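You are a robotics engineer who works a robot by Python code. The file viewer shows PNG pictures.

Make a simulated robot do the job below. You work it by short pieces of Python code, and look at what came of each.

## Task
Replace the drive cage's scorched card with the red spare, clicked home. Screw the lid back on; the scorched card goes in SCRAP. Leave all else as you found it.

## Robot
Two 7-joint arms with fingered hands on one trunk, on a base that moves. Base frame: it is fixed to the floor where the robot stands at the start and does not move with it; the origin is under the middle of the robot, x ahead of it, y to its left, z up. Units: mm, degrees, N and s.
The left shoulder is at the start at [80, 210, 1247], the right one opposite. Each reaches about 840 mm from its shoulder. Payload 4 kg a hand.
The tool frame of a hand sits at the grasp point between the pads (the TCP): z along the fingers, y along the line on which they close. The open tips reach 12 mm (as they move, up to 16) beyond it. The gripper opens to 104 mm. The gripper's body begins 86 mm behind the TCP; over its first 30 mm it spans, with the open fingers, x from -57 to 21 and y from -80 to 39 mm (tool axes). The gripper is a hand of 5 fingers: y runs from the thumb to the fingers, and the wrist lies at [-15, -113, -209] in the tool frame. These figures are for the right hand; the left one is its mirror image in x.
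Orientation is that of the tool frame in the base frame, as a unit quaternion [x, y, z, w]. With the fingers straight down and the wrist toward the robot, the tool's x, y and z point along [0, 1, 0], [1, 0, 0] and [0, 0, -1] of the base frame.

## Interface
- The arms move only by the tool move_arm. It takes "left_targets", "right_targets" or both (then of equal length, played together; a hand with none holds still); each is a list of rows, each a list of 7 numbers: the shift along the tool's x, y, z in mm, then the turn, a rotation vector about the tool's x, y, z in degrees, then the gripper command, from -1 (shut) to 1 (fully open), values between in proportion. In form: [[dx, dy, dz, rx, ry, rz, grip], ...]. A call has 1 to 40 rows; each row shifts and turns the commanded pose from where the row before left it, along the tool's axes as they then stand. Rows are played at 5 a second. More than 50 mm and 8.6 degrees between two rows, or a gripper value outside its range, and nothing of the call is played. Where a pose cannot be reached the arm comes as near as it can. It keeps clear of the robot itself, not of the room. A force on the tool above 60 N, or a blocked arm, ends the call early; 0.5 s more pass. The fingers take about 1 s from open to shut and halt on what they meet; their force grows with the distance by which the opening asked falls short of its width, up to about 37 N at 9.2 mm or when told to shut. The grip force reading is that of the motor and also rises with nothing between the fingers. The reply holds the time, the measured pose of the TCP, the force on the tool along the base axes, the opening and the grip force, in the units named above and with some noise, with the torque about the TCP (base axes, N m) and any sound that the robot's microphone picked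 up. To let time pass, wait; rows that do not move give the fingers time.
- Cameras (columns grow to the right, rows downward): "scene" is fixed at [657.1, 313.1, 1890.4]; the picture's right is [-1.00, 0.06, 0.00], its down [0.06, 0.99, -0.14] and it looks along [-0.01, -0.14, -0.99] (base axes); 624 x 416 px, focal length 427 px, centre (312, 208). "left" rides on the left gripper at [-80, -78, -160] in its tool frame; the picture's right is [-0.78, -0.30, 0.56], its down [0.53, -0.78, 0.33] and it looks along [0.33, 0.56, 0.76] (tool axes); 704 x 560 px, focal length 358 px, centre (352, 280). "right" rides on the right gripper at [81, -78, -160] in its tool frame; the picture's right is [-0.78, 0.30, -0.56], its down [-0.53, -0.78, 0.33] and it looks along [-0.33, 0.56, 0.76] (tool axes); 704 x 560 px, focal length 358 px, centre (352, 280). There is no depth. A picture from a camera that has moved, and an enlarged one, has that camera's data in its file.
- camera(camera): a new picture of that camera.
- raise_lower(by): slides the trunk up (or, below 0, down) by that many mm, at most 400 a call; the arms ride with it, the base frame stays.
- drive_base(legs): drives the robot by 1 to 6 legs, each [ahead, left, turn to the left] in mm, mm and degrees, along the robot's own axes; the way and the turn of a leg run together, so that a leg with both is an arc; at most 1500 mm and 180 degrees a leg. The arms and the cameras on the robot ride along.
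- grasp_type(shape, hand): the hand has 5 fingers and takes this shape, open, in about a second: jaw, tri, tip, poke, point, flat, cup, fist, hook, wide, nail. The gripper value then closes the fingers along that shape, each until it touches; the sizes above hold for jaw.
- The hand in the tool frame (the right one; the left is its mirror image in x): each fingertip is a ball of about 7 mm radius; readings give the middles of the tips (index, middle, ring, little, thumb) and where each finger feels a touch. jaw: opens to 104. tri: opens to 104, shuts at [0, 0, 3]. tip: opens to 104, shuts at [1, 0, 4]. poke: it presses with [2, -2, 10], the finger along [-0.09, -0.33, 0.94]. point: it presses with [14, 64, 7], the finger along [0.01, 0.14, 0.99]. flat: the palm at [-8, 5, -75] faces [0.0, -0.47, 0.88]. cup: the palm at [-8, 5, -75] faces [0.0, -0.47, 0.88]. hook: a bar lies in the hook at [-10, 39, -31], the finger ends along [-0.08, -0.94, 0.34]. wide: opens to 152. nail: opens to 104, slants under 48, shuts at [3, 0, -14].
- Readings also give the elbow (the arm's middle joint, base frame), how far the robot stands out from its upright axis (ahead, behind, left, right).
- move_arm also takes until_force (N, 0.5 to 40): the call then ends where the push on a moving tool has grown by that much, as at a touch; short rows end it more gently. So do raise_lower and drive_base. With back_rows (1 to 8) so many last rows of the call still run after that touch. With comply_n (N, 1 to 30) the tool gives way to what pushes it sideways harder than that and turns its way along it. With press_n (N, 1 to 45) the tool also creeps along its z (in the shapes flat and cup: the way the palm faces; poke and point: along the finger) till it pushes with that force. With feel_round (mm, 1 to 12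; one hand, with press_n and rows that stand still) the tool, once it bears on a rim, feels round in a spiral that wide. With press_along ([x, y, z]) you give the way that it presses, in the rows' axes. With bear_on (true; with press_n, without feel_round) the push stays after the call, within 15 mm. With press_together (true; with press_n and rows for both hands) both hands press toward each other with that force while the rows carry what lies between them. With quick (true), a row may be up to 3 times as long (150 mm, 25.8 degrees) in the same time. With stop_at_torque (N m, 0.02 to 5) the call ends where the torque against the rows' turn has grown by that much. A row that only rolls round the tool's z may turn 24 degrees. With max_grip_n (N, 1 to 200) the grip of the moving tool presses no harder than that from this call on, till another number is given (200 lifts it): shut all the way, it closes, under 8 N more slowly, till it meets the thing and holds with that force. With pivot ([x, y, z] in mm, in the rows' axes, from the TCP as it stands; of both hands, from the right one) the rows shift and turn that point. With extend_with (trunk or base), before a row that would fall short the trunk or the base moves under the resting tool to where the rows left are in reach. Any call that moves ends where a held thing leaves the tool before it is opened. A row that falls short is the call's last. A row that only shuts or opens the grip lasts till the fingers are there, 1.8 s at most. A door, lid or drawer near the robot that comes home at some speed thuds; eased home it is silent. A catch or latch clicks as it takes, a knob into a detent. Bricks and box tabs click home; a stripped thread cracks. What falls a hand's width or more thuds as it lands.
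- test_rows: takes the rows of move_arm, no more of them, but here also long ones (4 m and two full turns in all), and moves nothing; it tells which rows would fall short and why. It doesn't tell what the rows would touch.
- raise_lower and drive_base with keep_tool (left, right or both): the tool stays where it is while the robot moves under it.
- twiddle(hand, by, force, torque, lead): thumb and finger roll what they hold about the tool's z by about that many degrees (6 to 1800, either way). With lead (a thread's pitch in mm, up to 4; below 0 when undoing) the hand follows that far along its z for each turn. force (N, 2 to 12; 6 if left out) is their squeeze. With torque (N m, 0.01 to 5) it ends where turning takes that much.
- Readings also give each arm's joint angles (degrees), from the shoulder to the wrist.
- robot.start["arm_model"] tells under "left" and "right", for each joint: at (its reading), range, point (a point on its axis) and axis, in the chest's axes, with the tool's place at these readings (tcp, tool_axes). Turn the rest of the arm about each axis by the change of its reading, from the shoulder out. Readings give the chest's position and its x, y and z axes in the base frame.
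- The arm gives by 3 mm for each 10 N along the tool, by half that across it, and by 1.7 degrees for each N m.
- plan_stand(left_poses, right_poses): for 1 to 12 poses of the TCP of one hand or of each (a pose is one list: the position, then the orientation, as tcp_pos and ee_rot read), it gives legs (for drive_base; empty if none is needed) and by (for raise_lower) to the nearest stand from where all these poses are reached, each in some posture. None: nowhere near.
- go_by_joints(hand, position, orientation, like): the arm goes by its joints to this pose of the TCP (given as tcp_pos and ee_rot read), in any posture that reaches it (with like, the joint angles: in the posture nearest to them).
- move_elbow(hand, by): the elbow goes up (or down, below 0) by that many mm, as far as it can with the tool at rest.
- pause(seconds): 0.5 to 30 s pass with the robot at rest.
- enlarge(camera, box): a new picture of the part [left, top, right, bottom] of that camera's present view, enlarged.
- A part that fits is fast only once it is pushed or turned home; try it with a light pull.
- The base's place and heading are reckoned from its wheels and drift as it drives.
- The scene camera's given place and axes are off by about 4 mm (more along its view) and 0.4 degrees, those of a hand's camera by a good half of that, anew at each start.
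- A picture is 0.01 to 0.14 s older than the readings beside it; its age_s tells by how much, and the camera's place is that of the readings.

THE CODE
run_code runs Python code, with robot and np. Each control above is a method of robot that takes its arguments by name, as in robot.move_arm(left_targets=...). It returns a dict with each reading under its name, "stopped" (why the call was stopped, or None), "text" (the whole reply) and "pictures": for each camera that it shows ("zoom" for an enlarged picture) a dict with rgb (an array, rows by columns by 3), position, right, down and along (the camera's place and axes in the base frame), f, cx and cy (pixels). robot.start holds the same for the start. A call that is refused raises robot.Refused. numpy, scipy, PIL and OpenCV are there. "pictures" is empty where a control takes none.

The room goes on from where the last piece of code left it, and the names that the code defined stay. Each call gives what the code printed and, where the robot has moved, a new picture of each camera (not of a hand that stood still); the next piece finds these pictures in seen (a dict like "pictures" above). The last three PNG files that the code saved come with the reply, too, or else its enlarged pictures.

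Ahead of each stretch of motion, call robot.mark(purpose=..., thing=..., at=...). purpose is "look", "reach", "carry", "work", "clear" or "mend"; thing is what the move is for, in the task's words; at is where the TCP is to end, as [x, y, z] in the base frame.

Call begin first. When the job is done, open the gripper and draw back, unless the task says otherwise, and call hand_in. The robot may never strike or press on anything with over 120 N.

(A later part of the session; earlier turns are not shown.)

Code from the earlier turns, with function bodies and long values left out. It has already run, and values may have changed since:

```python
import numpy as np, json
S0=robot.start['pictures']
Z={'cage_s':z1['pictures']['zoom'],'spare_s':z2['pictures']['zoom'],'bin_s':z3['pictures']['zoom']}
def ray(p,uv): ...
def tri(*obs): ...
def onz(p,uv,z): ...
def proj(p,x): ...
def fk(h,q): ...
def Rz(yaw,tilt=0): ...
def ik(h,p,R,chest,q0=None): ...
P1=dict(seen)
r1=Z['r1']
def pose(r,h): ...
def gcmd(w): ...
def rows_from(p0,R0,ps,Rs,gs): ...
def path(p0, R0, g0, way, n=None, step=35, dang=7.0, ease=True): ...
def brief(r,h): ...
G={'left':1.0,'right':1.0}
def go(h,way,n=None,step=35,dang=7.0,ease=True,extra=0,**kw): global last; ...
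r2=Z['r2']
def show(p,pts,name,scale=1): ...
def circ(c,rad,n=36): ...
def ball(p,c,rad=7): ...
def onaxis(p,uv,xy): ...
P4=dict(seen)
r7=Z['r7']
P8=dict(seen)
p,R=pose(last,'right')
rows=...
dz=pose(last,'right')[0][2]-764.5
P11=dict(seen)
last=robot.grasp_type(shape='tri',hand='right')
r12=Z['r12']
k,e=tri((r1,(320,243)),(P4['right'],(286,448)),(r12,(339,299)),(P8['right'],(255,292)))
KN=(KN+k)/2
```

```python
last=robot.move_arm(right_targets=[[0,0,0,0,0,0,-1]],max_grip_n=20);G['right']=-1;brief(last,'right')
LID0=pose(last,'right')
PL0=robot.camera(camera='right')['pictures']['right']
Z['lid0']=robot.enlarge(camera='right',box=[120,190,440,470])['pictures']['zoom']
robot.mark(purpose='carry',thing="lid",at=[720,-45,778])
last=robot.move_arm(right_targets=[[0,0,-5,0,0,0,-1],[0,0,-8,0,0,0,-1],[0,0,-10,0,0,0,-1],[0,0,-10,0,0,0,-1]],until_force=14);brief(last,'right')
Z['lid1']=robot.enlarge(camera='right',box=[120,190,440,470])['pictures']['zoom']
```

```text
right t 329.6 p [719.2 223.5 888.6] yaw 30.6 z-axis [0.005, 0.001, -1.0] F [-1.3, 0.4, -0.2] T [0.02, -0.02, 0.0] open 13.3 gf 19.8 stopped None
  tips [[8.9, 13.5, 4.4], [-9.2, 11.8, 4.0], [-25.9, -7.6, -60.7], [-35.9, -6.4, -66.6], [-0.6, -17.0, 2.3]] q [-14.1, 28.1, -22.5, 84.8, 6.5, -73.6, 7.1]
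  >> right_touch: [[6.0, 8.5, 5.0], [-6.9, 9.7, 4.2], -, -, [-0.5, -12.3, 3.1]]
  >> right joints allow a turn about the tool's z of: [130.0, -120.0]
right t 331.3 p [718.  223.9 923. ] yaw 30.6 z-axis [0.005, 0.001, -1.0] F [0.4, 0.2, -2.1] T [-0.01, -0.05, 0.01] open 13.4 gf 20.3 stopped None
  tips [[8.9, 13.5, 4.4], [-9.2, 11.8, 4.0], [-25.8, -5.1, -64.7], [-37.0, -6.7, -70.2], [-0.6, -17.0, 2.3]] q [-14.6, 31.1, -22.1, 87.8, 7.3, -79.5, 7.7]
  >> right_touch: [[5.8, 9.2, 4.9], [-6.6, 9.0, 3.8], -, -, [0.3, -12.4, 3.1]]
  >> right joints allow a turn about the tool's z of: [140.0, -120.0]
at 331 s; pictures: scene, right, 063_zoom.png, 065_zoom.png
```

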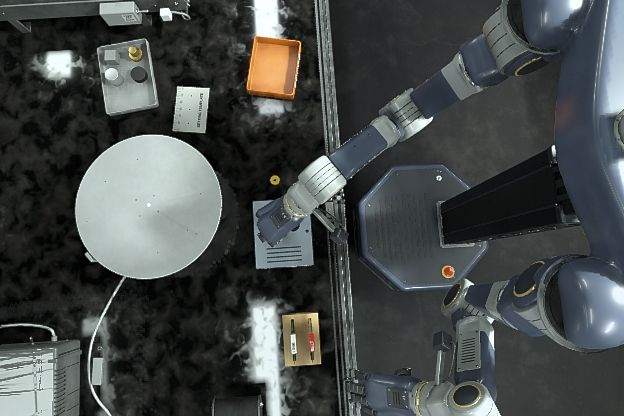

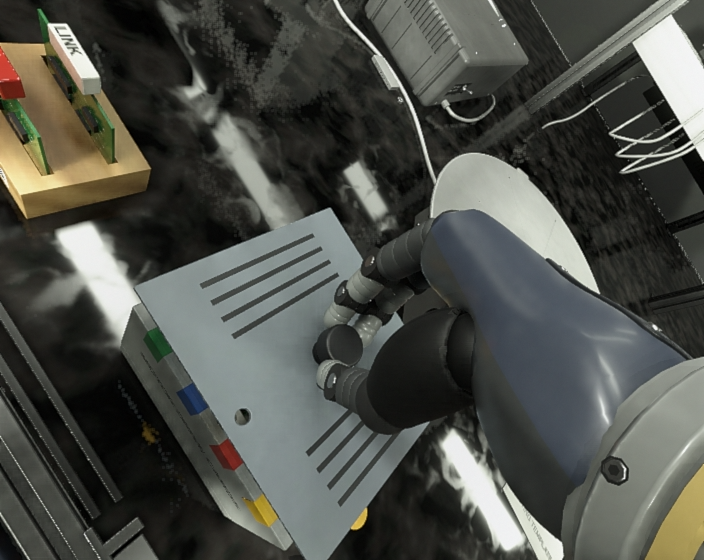

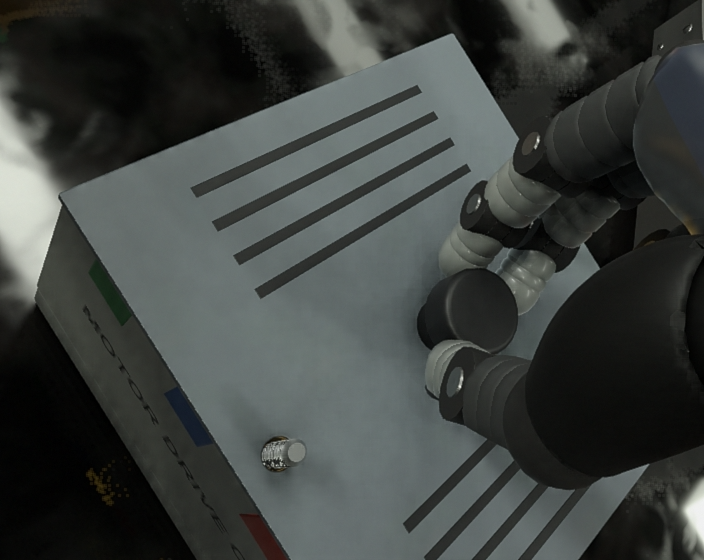

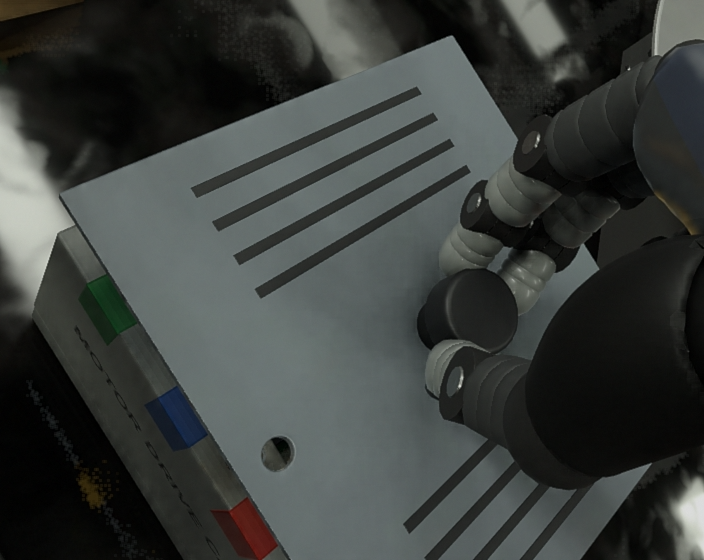

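```python
b=Z['bin_s']
print('nut1 by scene',onz(Z['s7'],(316,202),768.9))
print('bin base +y',[onz(b,uv,753) for uv in [(208,309),(390,331)]])
for z in (785,795,805): print(z,[onz(b,uv,z) for uv in [(233,66),(424,88),(392,313),(198,288)]], onz(P1['right'],(422,500),z),onz(S0['right'],(362,293),z))
```

```text
nut1 by scene [661.7  71.6 768.9]
bin base +y [array([ 804.3, -181.3,  753. ]), array([ 683. , -158.5,  753. ])]
785 [array([ 777. , -336.6,  785. ]), array([ 650.7, -313.4,  785. ]), array([ 680.3, -157.5,  785. ]), array([ 806.2, -182.2,  785. ])] [ 681.1 -158.8  785. ] [ 675.9 -152.   785. ]
795 [array([ 775.9, -330.7,  795. ]), array([ 650.7, -307.7,  795. ]), array([ 680.1, -153.2,  795. ]), array([ 804.8, -177.7,  795. ])] [ 679.6 -149.2  795. ] [ 668.9 -147.1  795. ]
805 [array([ 774.8, -324.8,  805. ]), array([ 650.8, -302. ,  805. ]), array([ 679.9, -149. ,  805. ]), array([ 803.5, -173.2,  805. ])] [ 678.  -139.7  805. ] [ 661.8 -142.1  805. ]
at 331 s; pictures: none, as the robot has not moved
```

```python
p,R=pose(last,'right')
r=go('right',[(np.array([719,110,927.]),R,-1),(np.array([720,5,905.]),R,-1),(np.array([720,-46,845.]),R,-1),(np.array([720,-50,788.]),R,-1)],step=32)
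dz=pose(last,'right')[0][2]-772
last=robot.move_arm(right_targets=[[0,0,dz/7,0,0,0,-1]]*7,until_force=3.5);brief(last,'right')
Z['s13']=robot.enlarge(camera='scene',box=[242,195,326,275])['pictures']['zoom']
```

```text
right t 334.3 p [720.4 -51.3 786.1] yaw 30.6 z-axis [0.004, 0.002, -1.0] F [-0.1, 0.7, -1.5] T [0.01, 0.0, 0.01] open 13.4 gf 20.1 stopped None
  tips [[8.9, 13.5, 4.4], [-9.2, 11.8, 4.0], [-25.9, -4.3, -65.6], [-37.0, -6.7, -70.2], [-0.8, -16.5, 1.8]] q [18.2, 13.3, -6.4, 81.4, 27.9, -67.6, -47.0]
  >> right_touch: [[6.3, 9.5, 4.1], [-7.3, 8.6, 3.9], -, -, [-0.7, -11.9, 2.7]]
  >> right joints allow a turn about the tool's z of: [200.0, -140.0]
right t 336.6 p [719.3 -52.  772.9] yaw 30.6 z-axis [0.004, 0.002, -1.0] F [0.7, 0.1, 0.1] T [0.01, -0.03, -0.01] open 12.9 gf 20.2 stopped stopped in row 7 (right hand): the force on the tool changed by as much as was asked; the commanded pose now lies on the row's line, as far along as the tool got
  tips [[8.9, 13.5, 4.4], [-9.0, 12.4, 2.6], [-25.9, -4.3, -65.6], [-37.0, -6.7, -70.2], [-0.1, -16.7, 3.2]] q [18.1, 13.1, -6.4, 79.3, 28.3, -65.5, -48.1]
  >> right_touch: [[5.9, 8.6, 3.8], [-6.0, 9.1, 4.4], -, -, [-0.3, -11.7, 2.8]]
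  >> right joints allow a turn about the tool's z of: [200.0, -120.0]
  >> stopped in row 7 (right hand): the force on the tool changed by as much as was asked; the commanded pose now lies on the row's line, as far along as the tool got
at 337 s; pictures: scene, right, 069_zoom.png
```

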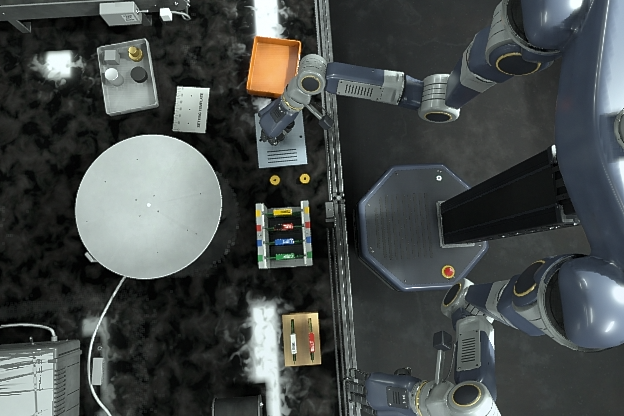

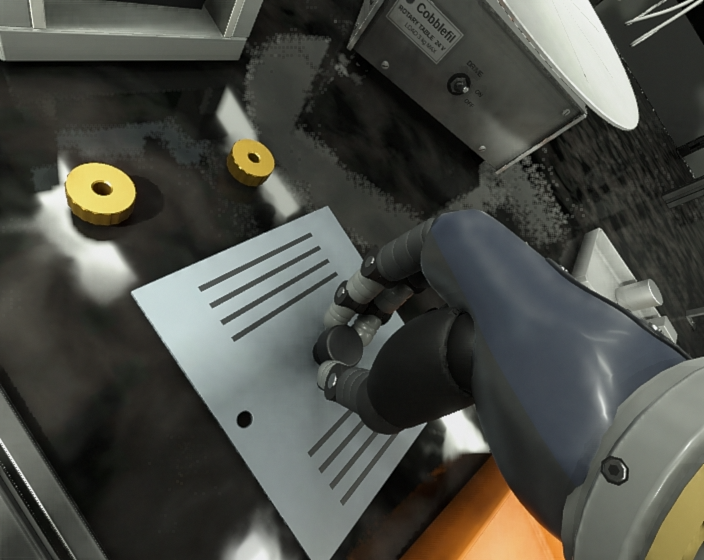

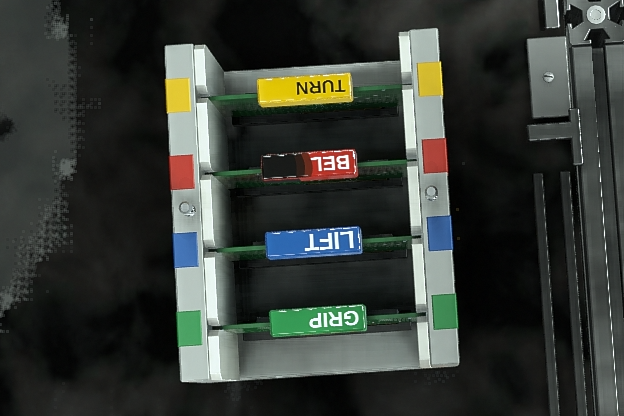

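```python
LID1=pose(last,'right');P13=dict(seen)
s13=Z['s13']
print('studs by scene',onz(s13,(432,191),883),onz(s13,(186,208),883))
for z in (845,855): print(z,[onz(s13,uv,z) for uv in [(262,154),(356,149),(357,175),(263,180)]])
robot.mark(purpose='clear',thing="lid",at=[720,-52,810])
last=robot.move_arm(right_targets=[[0,0,0,0,0,0,gcmd(42)]]);G['right']=gcmd(42);brief(last,'right')
robot.mark(purpose='reach',thing="scorched card",at=[720,204,850])
p,R=pose(last,'right')
r=go('right',[(p+[0,0,38],R,gcmd(42)),(np.array([720,0,885.]),Rz(48),gcmd(36)),(np.array([720,130,920.]),Rz(76),gcmd(26)),(np.array([720,204,900.]),Rz(90),gcmd(22))],step=34)
Z['r14']=robot.enlarge(camera='right',box=[170,200,470,500])['pictures']['zoom']
Z['l14']=robot.enlarge(camera='left',box=[504,0,704,160])['pictures']['zoom']
```

```text
studs by scene [663.5 224.6 883. ] [775.5 225.7 883. ]
845 [array([743., 199., 845.]), array([698.5, 199.2, 845. ]), array([698.7, 211.6, 845. ]), array([743.1, 211.3, 845. ])]
855 [array([742.2, 200. , 855. ]), array([698.1, 200.3, 855. ]), array([698.3, 212.5, 855. ]), array([742.3, 212.3, 855. ])]
right t 338.3 p [719.3 -51.5 773. ] yaw 30.6 z-axis [0.005, 0.001, -1.0] F [0.2, -0.2, -0.3] T [0.0, -0.03, 0.0] open 42.4 gf 0.0 stopped None
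  tips [[9.3, 27.6, 4.3], [-8.6, 28.5, 3.8], [-24.9, -7.3, -54.1], [-36.1, -8.9, -62.5], [0.4, -29.8, 2.8]] q [18.1, 13.0, -6.4, 79.2, 28.2, -65.4, -48.1]
  >> right joints allow a turn about the tool's z of: [200.0, -120.0]
right t 341.1 p [721.5 202.3 900.9] yaw 89.9 z-axis [-0.002, 0.0, -1.0] F [0.4, 0.3, 0.7] T [0.01, -0.01, -0.01] open 21.4 gf 0.0 stopped None
  tips [[8.1, 17.2, 3.6], [-9.2, 17.9, 3.8], [-24.9, -7.3, -54.1], [-36.3, -8.3, -62.1], [-0.4, -18.7, 2.7]] q [-6.1, 42.1, -19.2, 65.4, 46.6, -88.7, -61.7]
  >> right joints allow a turn about the tool's z of: [200.0, -60.0]
at 341 s; pictures: scene, right, 073_zoom.png, 074_zoom.png
```

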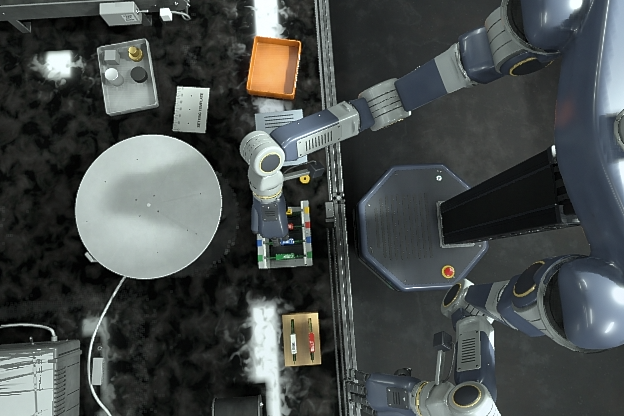

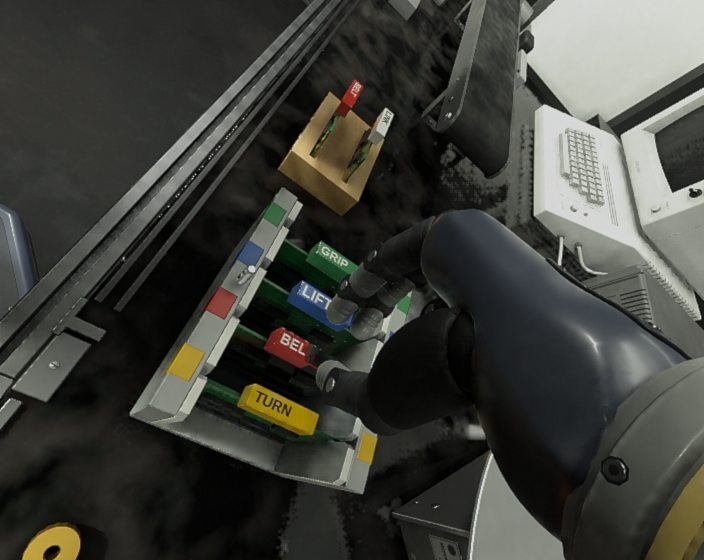

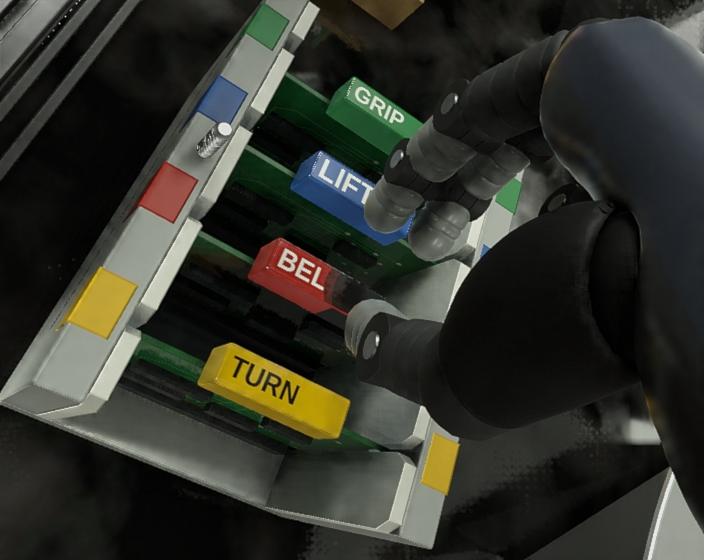

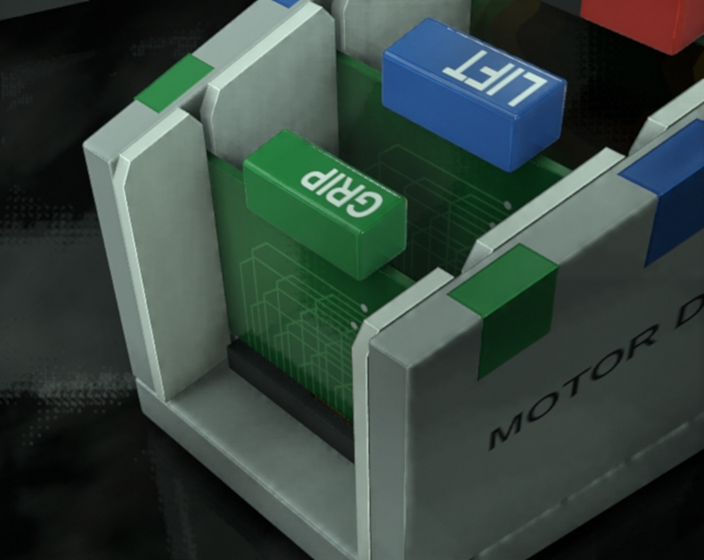

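```python
r14,l14=Z['r14'],Z['l14'];P14=dict(seen)
print('green n+y',tri((r14,(355,77)),(l14,(359,228))),'n-y',tri((r14,(347,97)),(l14,(407,198))))
print('blue n+y',tri((r14,(320,150)),(l14,(511,118))),'n-y',tri((r14,(309,174)),(l14,(566,82))))
print('red n+y',tri((r14,(281,237)),(s13,(357,175))),'n-y',tri((r14,(266,267)),(s13,(356,149))))
print('yellow',tri((r14,(230,342)),(s13,(352,99))),tri((r14,(215,383)),(s13,(351,73))),tri((r14,(351,400)),(s13,(259,104))),tri((r14,(336,438)),(s13,(258,79))))
print('stud',onaxis(r14,(225,129),(663.5,222.4)))
for z in (856,858,860): print(z,'red',onz(r14,(281,237),z),onz(r14,(266,267),z),'yel',onz(r14,(230,342),z),onz(r14,(215,383),z),onz(r14,(351,400),z),onz(r14,(336,438),z))
Z['r14b']=robot.enlarge(camera='right',box=[205,280,325,400])['pictures']['zoom']
```

```text
green n+y (array([698.4, 281. , 864.5]), array([1.2, 1.2])) n-y (array([698.2, 270.5, 864.3]), array([0.4, 0.4]))
blue n+y (array([698.7, 245.7, 863.6]), array([1.4, 1.4])) n-y (array([698.2, 234.6, 863.8]), array([0.8, 0.8]))
red n+y (array([699.1, 212.4, 857. ]), array([0.9, 0.9])) n-y (array([698.7, 200.3, 858.1]), array([0.8, 0.8]))
yellow (array([699.7, 175.8, 853.3]), array([1., 1.])) (array([699.8, 163.4, 855.4]), array([1.6, 1.6])) (array([743.1, 175.8, 857.9]), array([1.3, 1.3])) (array([743.1, 163.7, 856.9]), array([1.3, 1.3]))
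stud [663.7 222.4 881. ]
856 red [700.2 212.4 856. ] [699.9 200.8 856. ] yel [699.8 174.7 856. ] [701.  162.4 856. ] [745.  175.4 856. ] [744.4 163.  856. ]
858 red [699.6 211.6 858. ] [699.4 200.  858. ] yel [699.3 174.2 858. ] [700.4 162.  858. ] [744.  174.9 858. ] [743.5 162.6 858. ]
860 red [699.1 210.7 860. ] [698.8 199.3 860. ] yel [698.7 173.7 860. ] [699.9 161.6 860. ] [743.  174.4 860. ] [742.5 162.2 860. ]
at 341 s; pictures: 076_zoom.png
```

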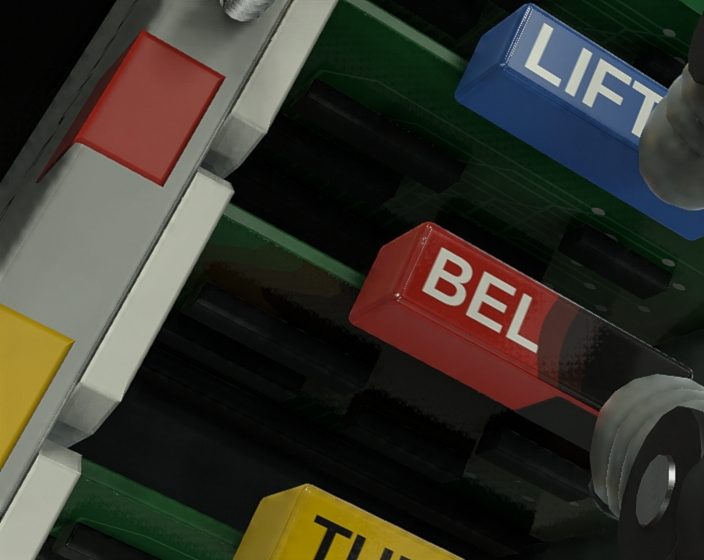

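```python
SLOT=np.array([720,204.6,855.5])
r=go('right',[(SLOT+[0,0,20],Rz(90),gcmd(22))],n=2)
r=go('right',[(SLOT,Rz(90),gcmd(22))],n=4,ease=False,until_force=4)
if last['stopped'] is None:
    last=robot.move_arm(right_targets=[[0,0,0,0,0,0,-1]],max_grip_n=35);G['right']=-1;brief(last,'right')
Z['r15']=robot.enlarge(camera='right',box=[150,200,450,500])['pictures']['zoom']
```

```text
right t 341.9 p [719.8 206.7 875.8] yaw 90.0 z-axis [-0.006, 0.002, -1.0] F [0.7, -0.1, 0.1] T [0.0, -0.05, -0.01] open 22.4 gf 0.0 stopped None
  tips [[7.9, 17.9, 3.8], [-8.8, 17.9, 3.6], [-24.9, -7.3, -54.1], [-36.3, -8.3, -62.1], [0.6, -19.1, 2.7]] q [-6.7, 40.5, -19.4, 62.8, 46.4, -85.2, -63.9]
  >> right joints allow a turn about the tool's z of: [190.0, -60.0]
right t 343.1 p [722.6 207.2 868.4] yaw 89.9 z-axis [0.006, 0.004, -1.0] F [-0.1, -0.8, 0.5] T [-0.03, -0.02, -0.01] open 22.4 gf 0.0 stopped stopped in row 4 (right hand): the force on the tool changed by as much as was asked; the commanded pose now lies on the row's line, as far along as the tool got
  tips [[7.9, 17.9, 3.8], [-9.4, 17.0, 3.5], [-24.9, -7.3, -54.1], [-36.3, -8.3, -62.1], [0.6, -19.1, 2.7]] q [-6.7, 39.9, -19.4, 62.2, 46.1, -84.0, -65.0]
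  >> right_touch: [-, [-8.8, 28.1, 4.9], -, -, -]
  >> right joints allow a turn about the tool's z of: [190.0, -60.0]
  >> stopped in row 4 (right hand): the force on the tool changed by as much as was asked; the commanded pose now lies on the row's line, as far along as the tool got
at 343 s; pictures: scene, right, 079_zoom.png
```

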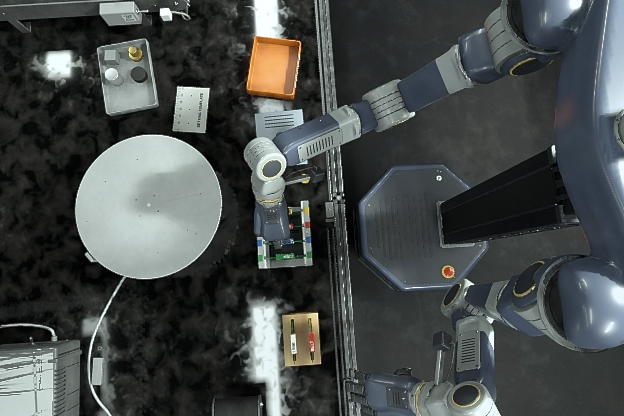

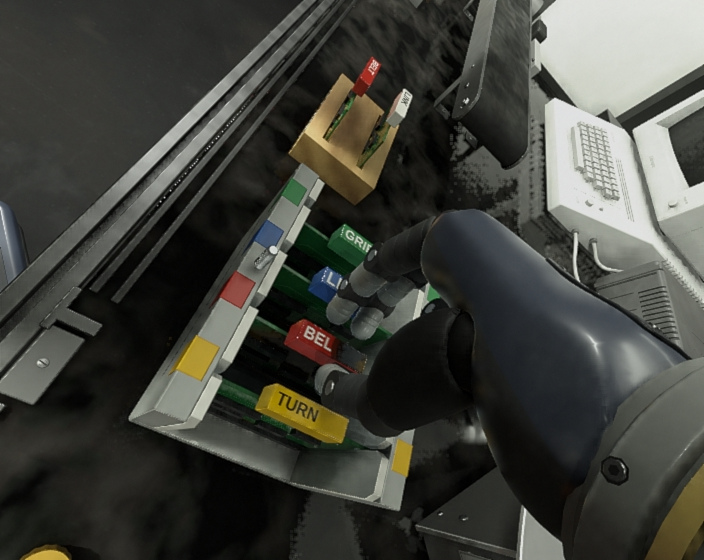

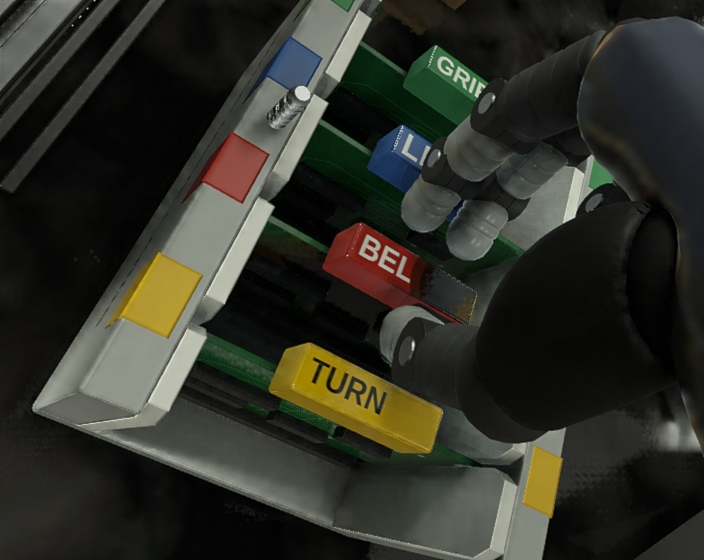

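```python
r15=Z['r15'];P15=dict(seen)
p,R=pose(last,'right')
def toolplane(pic,uv,p,R,x):
    o,d=ray(pic,uv);o=R.T@(o-p);d=R.T@d
    return o+d*(x-o[0])/d[0]
print('tri 22: index DIP',[toolplane(r15,(434,158),p,R,x) for x in (14,16,18)])
print('index PIP',[toolplane(r15,(486,104),p,R,x) for x in (14,16,18)])
print('thumb IP',[toolplane(r15,(407,348),p,R,x) for x in (8,10,12)])
print('tips proj',[proj(r15,p+R@np.array(t)) for t in last['right_fingertips']])
# tip shape at 44 (r2)
p2=np.array([664.2,220.5,914.8]);R2=Rz(30.1)
print('tip 44: index DIP',[toolplane(r2,(361,108),p2,R2,x) for x in (7,9,11)],'PIP',[toolplane(r2,(418,49),p2,R2,x) for x in (7,9,11)],'thumb',[toolplane(r2,(265,414),p2,R2,x) for x in (8,10,12)])
for n,uv in [('red n+y',(361,222)),('red n-y',(345,254)),('red f+y',(476,289)),('yel n+y',(311,342)),('yel n-y',(296,390)),('yel f+y',(443,409)),('yel f-y',(432,453)),('blue n+y',(404,124)),('blue n-y',(393,152))]:
    print(n,onz(r15,uv,863))
print(tri((r15,(361,222)),(r14,(281,237))),tri((r15,(311,342)),(r14,(230,342))))
Z['r15b']=robot.enlarge(camera='right',box=[290,240,450,420])['pictures']['zoom']
Z['l15']=robot.enlarge(camera='left',box=[584,0,704,95])['pictures']['zoom']
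```

```text
tri 22: index DIP [array([14. , 32.1, -1.7]), array([16. , 28.8, -6.5]), array([ 18. ,  25.5, -11.3])]
index PIP [array([ 14. ,  43.2, -23.3]), array([ 16. ,  39.5, -27.5]), array([ 18. ,  35.9, -31.6])]
thumb IP [array([  8. , -28.3, -15.3]), array([ 10. , -29.6, -19.4]), array([ 12. , -31. , -23.4])]
tips proj [array([425.7, 211.3]), array([469.1, 241.5]), array([634.5, 306.9]), array([694.9, 328.3]), array([406.2, 335.2])]
tip 44: index DIP [array([ 7. , 40.7, -6.6]), array([  9. ,  37.4, -10.8]), array([ 11. ,  34.2, -15. ])] PIP [array([  7. ,  50.7, -25. ]), array([  9. ,  47.2, -28.7]), array([ 11. ,  43.7, -32.4])] thumb [array([  8. , -37.9, -14.6]), array([ 10. , -39. , -18.6]), array([ 12. , -40.1, -22.6])]
red n+y [697.8 211.6 863. ]
red n-y [697.2 200.8 863. ]
red f+y [740.6 212.5 863. ]
yel n+y [698.4 175.4 863. ]
yel n-y [699.8 163.5 863. ]
yel f+y [741.6 175.8 863. ]
yel f-y [742.3 164.2 863. ]
blue n+y [697.8 248.7 863. ]
blue n-y [698.2 237.6 863. ]
(array([694.2, 204.7, 875.5]), array([1., 1.])) (array([692.5, 169.3, 881.2]), array([1., 1.]))
at 343 s; pictures: 081_zoom.png, 082_zoom.png
```

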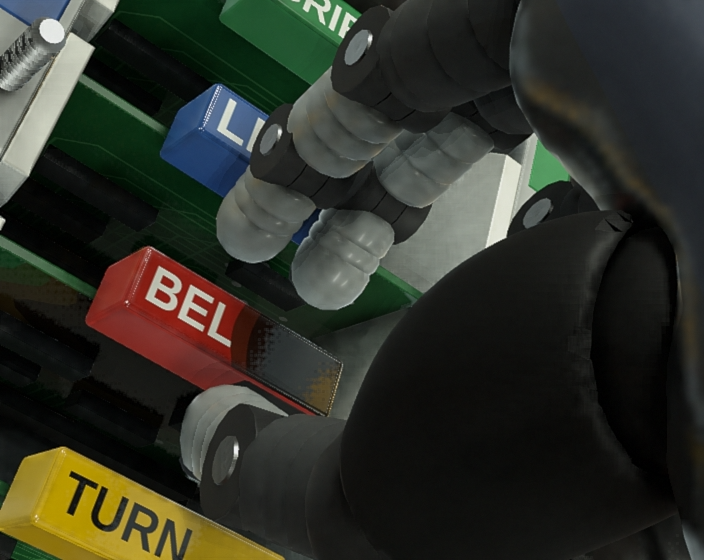

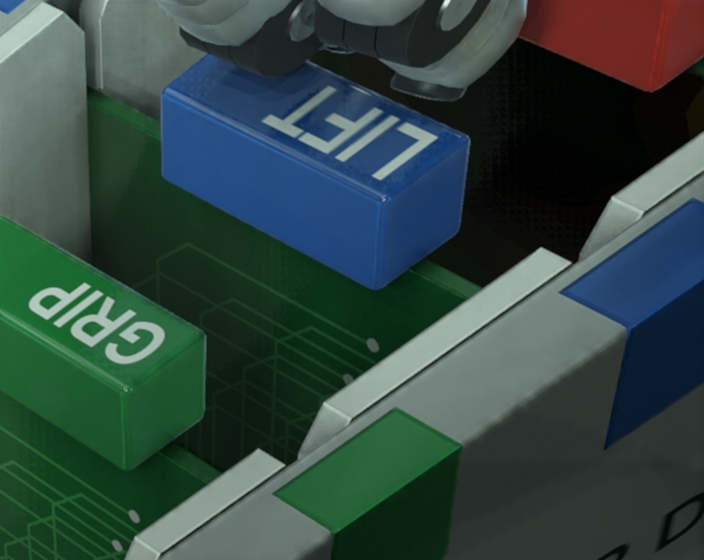

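```python
print('stud in r15',onz(r15,(302,93),882.5),'in r14',onz(r14,(225,129),882.5))
Rt=Rz(90,-5);print(Rt.round(2))
assert Rt[1,2]>0
r=go('right',[(np.array([720,204.7,868.5]),Rt,gcmd(15))],n=2,ease=False)
r=go('right',[(np.array([720,204.7,860.3]),Rt,gcmd(15))],n=4,ease=False,until_force=4)
Z['r16']=robot.enlarge(camera='right',box=[290,260,430,400])['pictures']['zoom']
```

```text
stud in r15 [662.7 224.3 882.5] in r14 [663.5 221.5 882.5]
[[-1.   0.   0. ]
 [ 0.   1.   0.1]
 [ 0.   0.1 -1. ]]
right t 344.1 p [718.7 202.5 868.5] yaw 89.8 z-axis [0.0, 0.084, -0.996] F [0.1, -0.1, 0.4] T [-0.02, -0.02, 0.03] open 15.5 gf 0.0 stopped None
  tips [[8.7, 12.7, 2.5], [-9.2, 13.8, 2.4], [-25.5, -7.2, -55.6], [-36.3, -7.4, -63.5], [0.0, -12.9, 2.5]] q [-5.1, 37.9, -17.5, 63.2, 49.6, -83.7, -68.1]
  >> right joints allow a turn about the tool's z of: [210.0, -60.0]
right t 344.8 p [718.6 202.3 868.1] yaw 89.8 z-axis [0.0, 0.082, -0.997] F [1.1, -0.7, -0.3] T [-0.03, 0.0, 0.02] open 15.1 gf 0.1 stopped stopped in row 1 (right hand): the held thing left the tool; the commanded pose is now the measured one
  tips [[9.4, 14.2, 4.3], [-8.6, 15.3, 4.1], [-25.5, -7.2, -55.6], [-36.3, -8.8, -62.5], [0.1, -14.2, 2.9]] q [-5.1, 37.8, -17.5, 63.2, 49.6, -83.7, -68.1]
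  >> right joints allow a turn about the tool's z of: [210.0, -60.0]
  >> stopped in row 1 (right hand): the held thing left the tool; the commanded pose is now the measured one
at 345 s; pictures: scene, right, 085_zoom.png
```

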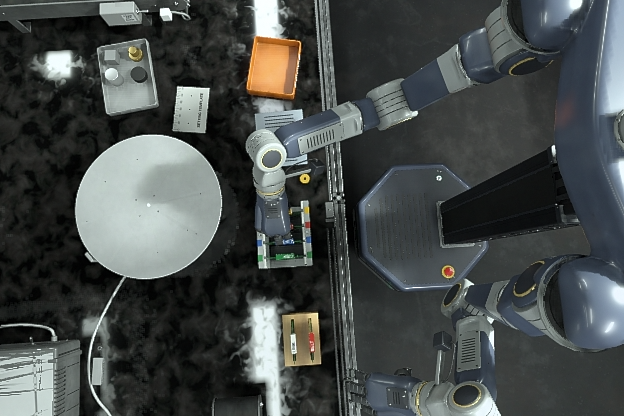

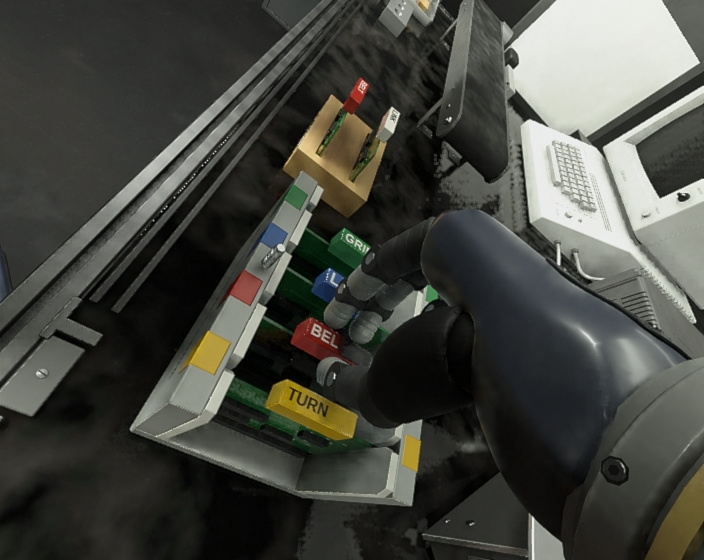

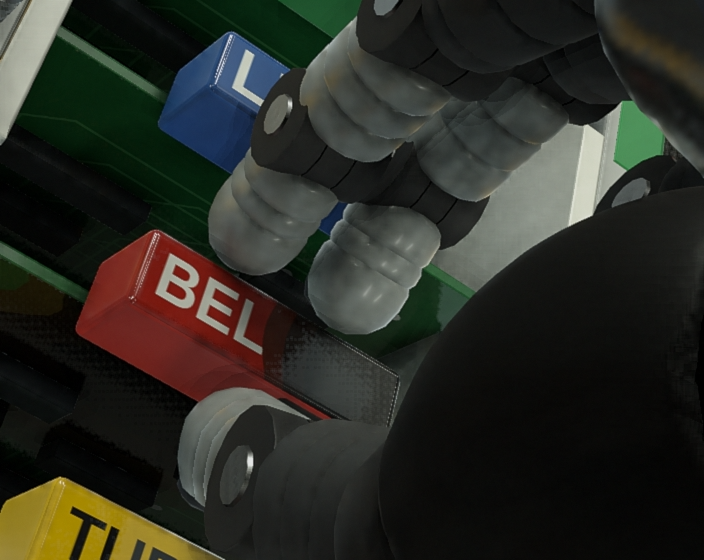

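```python
r16=Z['r16']
pts=[onz(r16,uv,863) for uv in [(158,229),(131,297),(400,372)]];print(pts)
print('stud',onz(seen['right'],(280,247),882.5))
yc=(pts[0][1]+pts[1][1])/2;print(yc)
p,R=pose(last,'right')
tgt=np.array([719.5,yc-0.6,860.3]);print(tgt)
r=go('right',[(np.array([tgt[0],tgt[1],866.5]),Rt,gcmd(15)),(tgt,Rt,gcmd(15))],n=5,ease=False,until_force=4)
Z['r17']=robot.enlarge(camera='right',box=[290,260,430,400])['pictures']['zoom']
```

```text
[array([698.1, 211.3, 863. ]), array([698. , 200.3, 863. ]), array([741.4, 212. , 863. ])]
stud [662.1 224.4 882.5]
205.82060189928643
[719.5 205.2 860.3]
right t 346.6 p [719.  205.6 863.1] yaw 89.9 z-axis [0.0, 0.09, -0.996] F [0.0, -0.3, 0.1] T [0.04, 0.01, 0.01] open 15.0 gf 0.0 stopped stopped in row 5 (right hand): the force on the tool changed by as much as was asked; the commanded pose now lies on the row's line, as far along as the tool got
  tips [[9.4, 14.2, 4.3], [-9.1, 13.3, 4.2], [-25.5, -7.2, -55.6], [-36.3, -8.8, -62.5], [0.1, -14.2, 2.9]] q [-5.4, 37.8, -17.3, 62.0, 50.0, -82.7, -69.0]
  >> right joints allow a turn about the tool's z of: [200.0, -60.0]
  >> stopped in row 5 (right hand): the force on the tool changed by as much as was asked; the commanded pose now lies on the row's line, as far along as the tool got
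at 347 s; pictures: scene, right, 088_zoom.png
```

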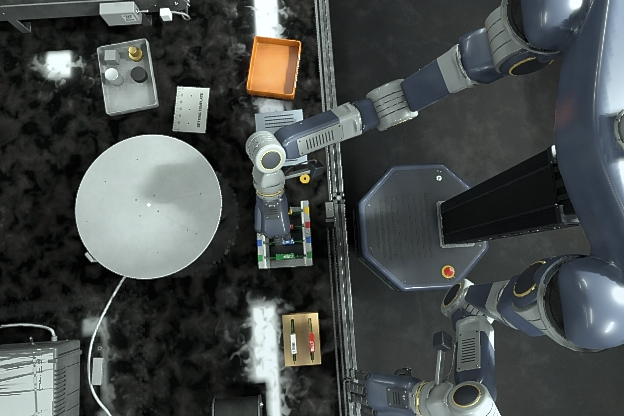

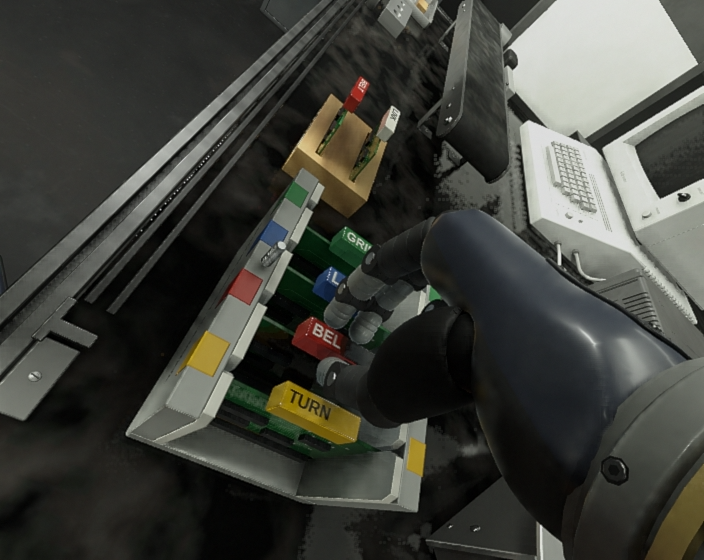

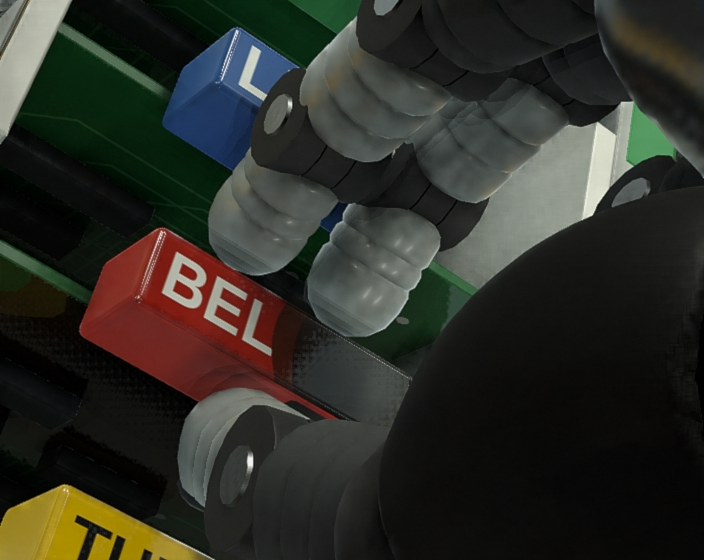

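```python
last=robot.move_arm(right_targets=[[0,0,0,0,0,0,-1]],max_grip_n=2);G['right']=-1;brief(last,'right')
p,R=pose(last,'right')
d=R.T@np.array([0,-0.3,-3.3])/2
last=robot.move_arm(right_targets=[list(d)+[0,0,0,-1]]*2,until_force=8);brief(last,'right')
last=robot.move_arm(right_targets=[[0,0,0,0,0,0,-1]]*3,max_grip_n=35);brief(last,'right')
Z['r18']=robot.enlarge(camera='right',box=[290,260,430,400])['pictures']['zoom']
```

```text
right t 347.7 p [718.9 205.2 862.7] yaw 89.9 z-axis [0.0, 0.09, -0.996] F [0.5, -1.0, 0.6] T [0.04, 0.02, 0.02] open 7.6 gf 2.1 stopped None
  tips [[8.8, 10.9, 5.0], [-9.6, 11.4, 4.3], [-24.6, -7.3, -57.9], [-35.1, -8.0, -64.1], [-0.4, -12.9, 3.4]] q [-5.4, 37.8, -17.3, 61.9, 50.0, -82.7, -69.0]
  >> right_touch: [[7.6, 4.7, 3.9], [-8.4, 5.1, 3.6], -, -, [0.5, -6.1, 4.0]]
  >> right joints allow a turn about the tool's z of: [200.0, -60.0]
right t 348.4 p [720.7 206.3 863.3] yaw 89.9 z-axis [0.0, 0.094, -0.996] F [-0.8, -2.2, 6.3] T [0.09, -0.02, -0.01] open 6.9 gf 1.6 stopped None
  tips [[8.8, 10.9, 5.0], [-9.6, 11.4, 4.3], [-25.5, -6.0, -56.6], [-36.8, -7.8, -65.4], [-0.4, -12.9, 3.4]] q [-5.5, 37.8, -17.3, 61.7, 50.1, -82.4, -69.3]
  >> right_touch: [[8.4, 5.2, 3.5], [-8.1, 29.2, 2.9], -, -, [-0.2, -6.7, 3.7]]
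  >> right joints allow a turn about the tool's z of: [200.0, -60.0]
right t 349.3 p [720.7 205.4 861.5] yaw 89.8 z-axis [0.0, 0.092, -0.996] F [-0.3, -3.2, 5.2] T [-0.06, -0.01, -0.02] open 3.9 gf 35.7 stopped None
  tips [[11.1, 8.4, 3.6], [-8.0, 10.1, 3.3], [-25.3, -5.9, -64.3], [-36.3, -6.5, -68.6], [1.2, -10.7, 3.0]] q [-5.5, 37.8, -17.3, 61.6, 49.9, -82.3, -69.2]
  >> right_touch: [[11.2, 6.7, 3.9], [-8.4, 6.2, 2.2], -, -, [1.1, -6.1, 2.6]]
  >> right joints allow a turn about the tool's z of: [200.0, -60.0]
at 349 s; pictures: scene, right, 093_zoom.png
```

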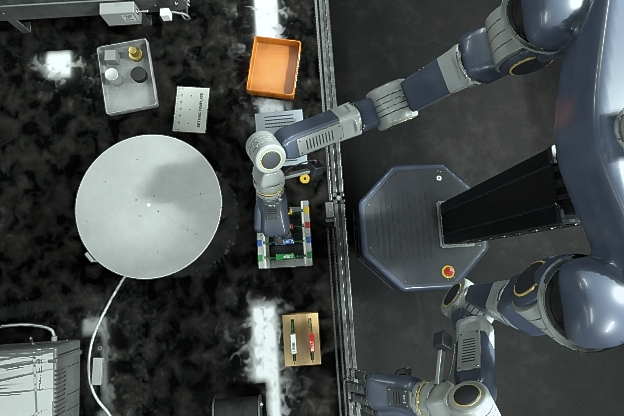

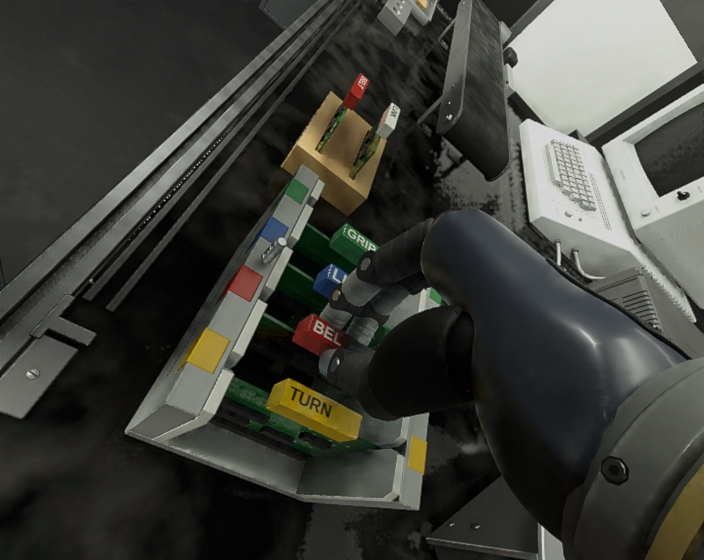

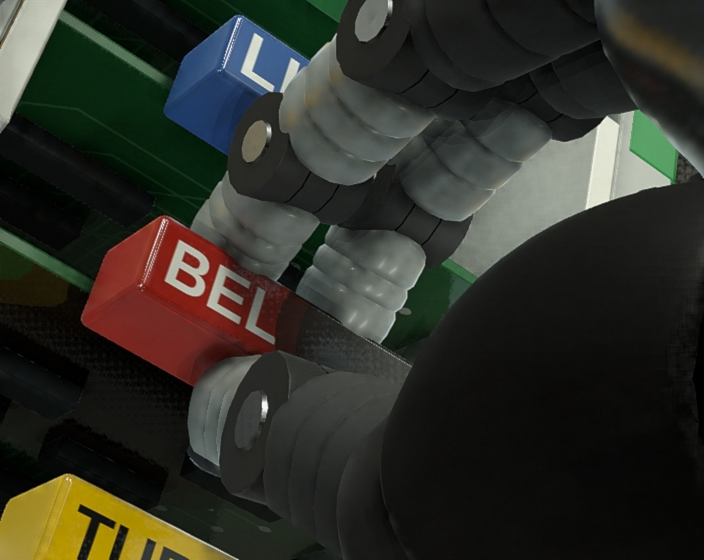

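```python
robot.mark(purpose='work',thing="scorched card",at=[720,205.5,880])
p,R=pose(last,'right');CARD0=(p,R)
d=R.T@np.array([0,0.1,3.0])
last=robot.move_arm(right_targets=[list(d)+[0,0,0,-1]]*6,until_force=32);brief(last,'right')
Z['r19']=robot.enlarge(camera='right',box=[150,200,450,500])['pictures']['zoom']
```

```text
right t 351.0 p [718.4 205.  876.8] yaw 89.7 z-axis [0.0, 0.088, -0.996] F [1.0, -3.8, -2.8] T [-0.04, -0.05, -0.01] open 3.1 gf 34.9 stopped None
  tips [[10.1, 9.0, 4.1], [-9.4, 8.6, 3.0], [-24.7, -4.1, -65.3], [-36.8, -5.0, -69.8], [-0.3, -11.0, 2.9]] q [-5.4, 38.3, -17.3, 63.9, 49.7, -84.3, -67.1]
  >> right_touch: [[9.9, 4.8, 2.3], [-8.3, 5.5, 2.7], -, -, [-0.3, -6.8, 3.3]]
  >> right joints allow a turn about the tool's z of: [210.0, -70.0]
  >> heard: pop
at 351 s; pictures: scene, right, 096_zoom.png
```

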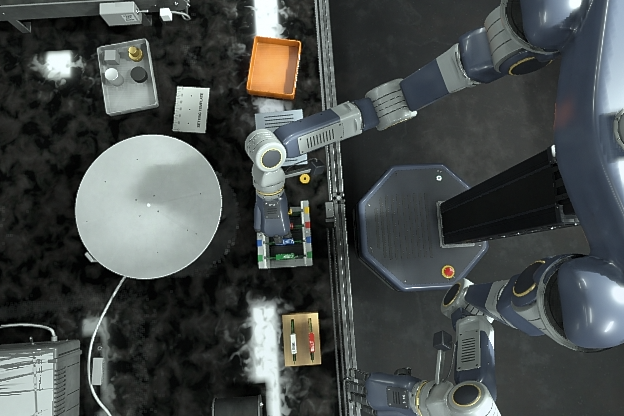

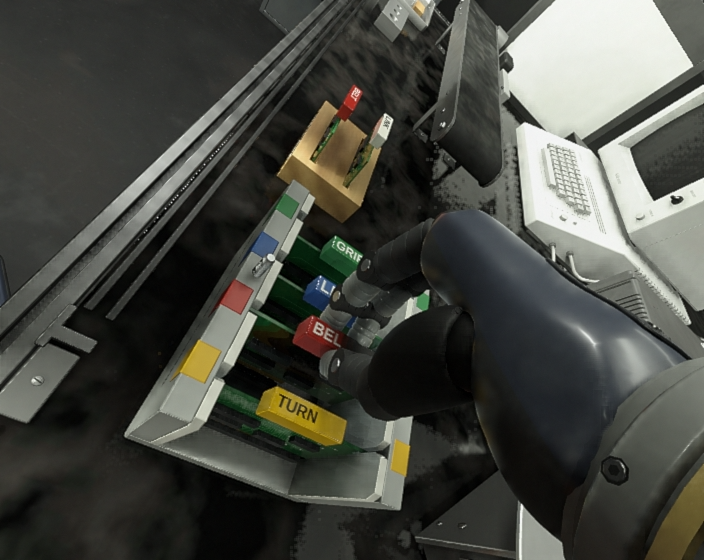

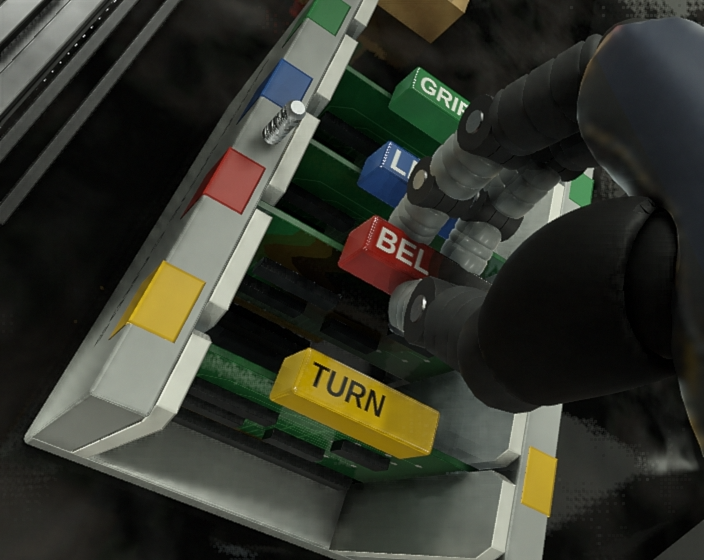

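```python
robot.mark(purpose='carry',thing="scorched card",at=[730,-236,815])
p,R=pose(last,'right')
rows=[list(R.T@np.array([0,dy,dz]))+[0,0,0,-1] for dy,dz in [(-0.7,8),(-0.5,14),(0,18),(0,20),(0,20),(0,20)]]
last=robot.move_arm(right_targets=rows);brief(last,'right')
Z['r20']=robot.enlarge(camera='right',box=[150,270,410,500])['pictures']['zoom']
Z['l20']=robot.enlarge(camera='left',box=[524,0,704,140])['pictures']['zoom']
```

```text
right t 352.6 p [718.4 205.3 977.4] yaw 89.9 z-axis [-0.002, 0.09, -0.996] F [0.5, 0.3, -0.7] T [0.02, 0.0, -0.02] open 3.4 gf 34.7 stopped None
  tips [[10.1, 9.0, 4.1], [-8.7, 10.0, 2.9], [-24.7, -4.1, -65.3], [-36.8, -5.0, -69.8], [0.7, -11.6, 2.7]] q [-5.5, 46.0, -16.0, 72.1, 51.5, -95.8, -56.5]
  >> right_touch: [[9.7, 5.7, 3.3], [-9.1, 5.8, 3.2], -, -, [1.1, -5.6, 2.9]]
  >> right joints allow a turn about the tool's z of: [220.0, -80.0]
at 353 s; pictures: scene, right, 099_zoom.png, 100_zoom.png
```

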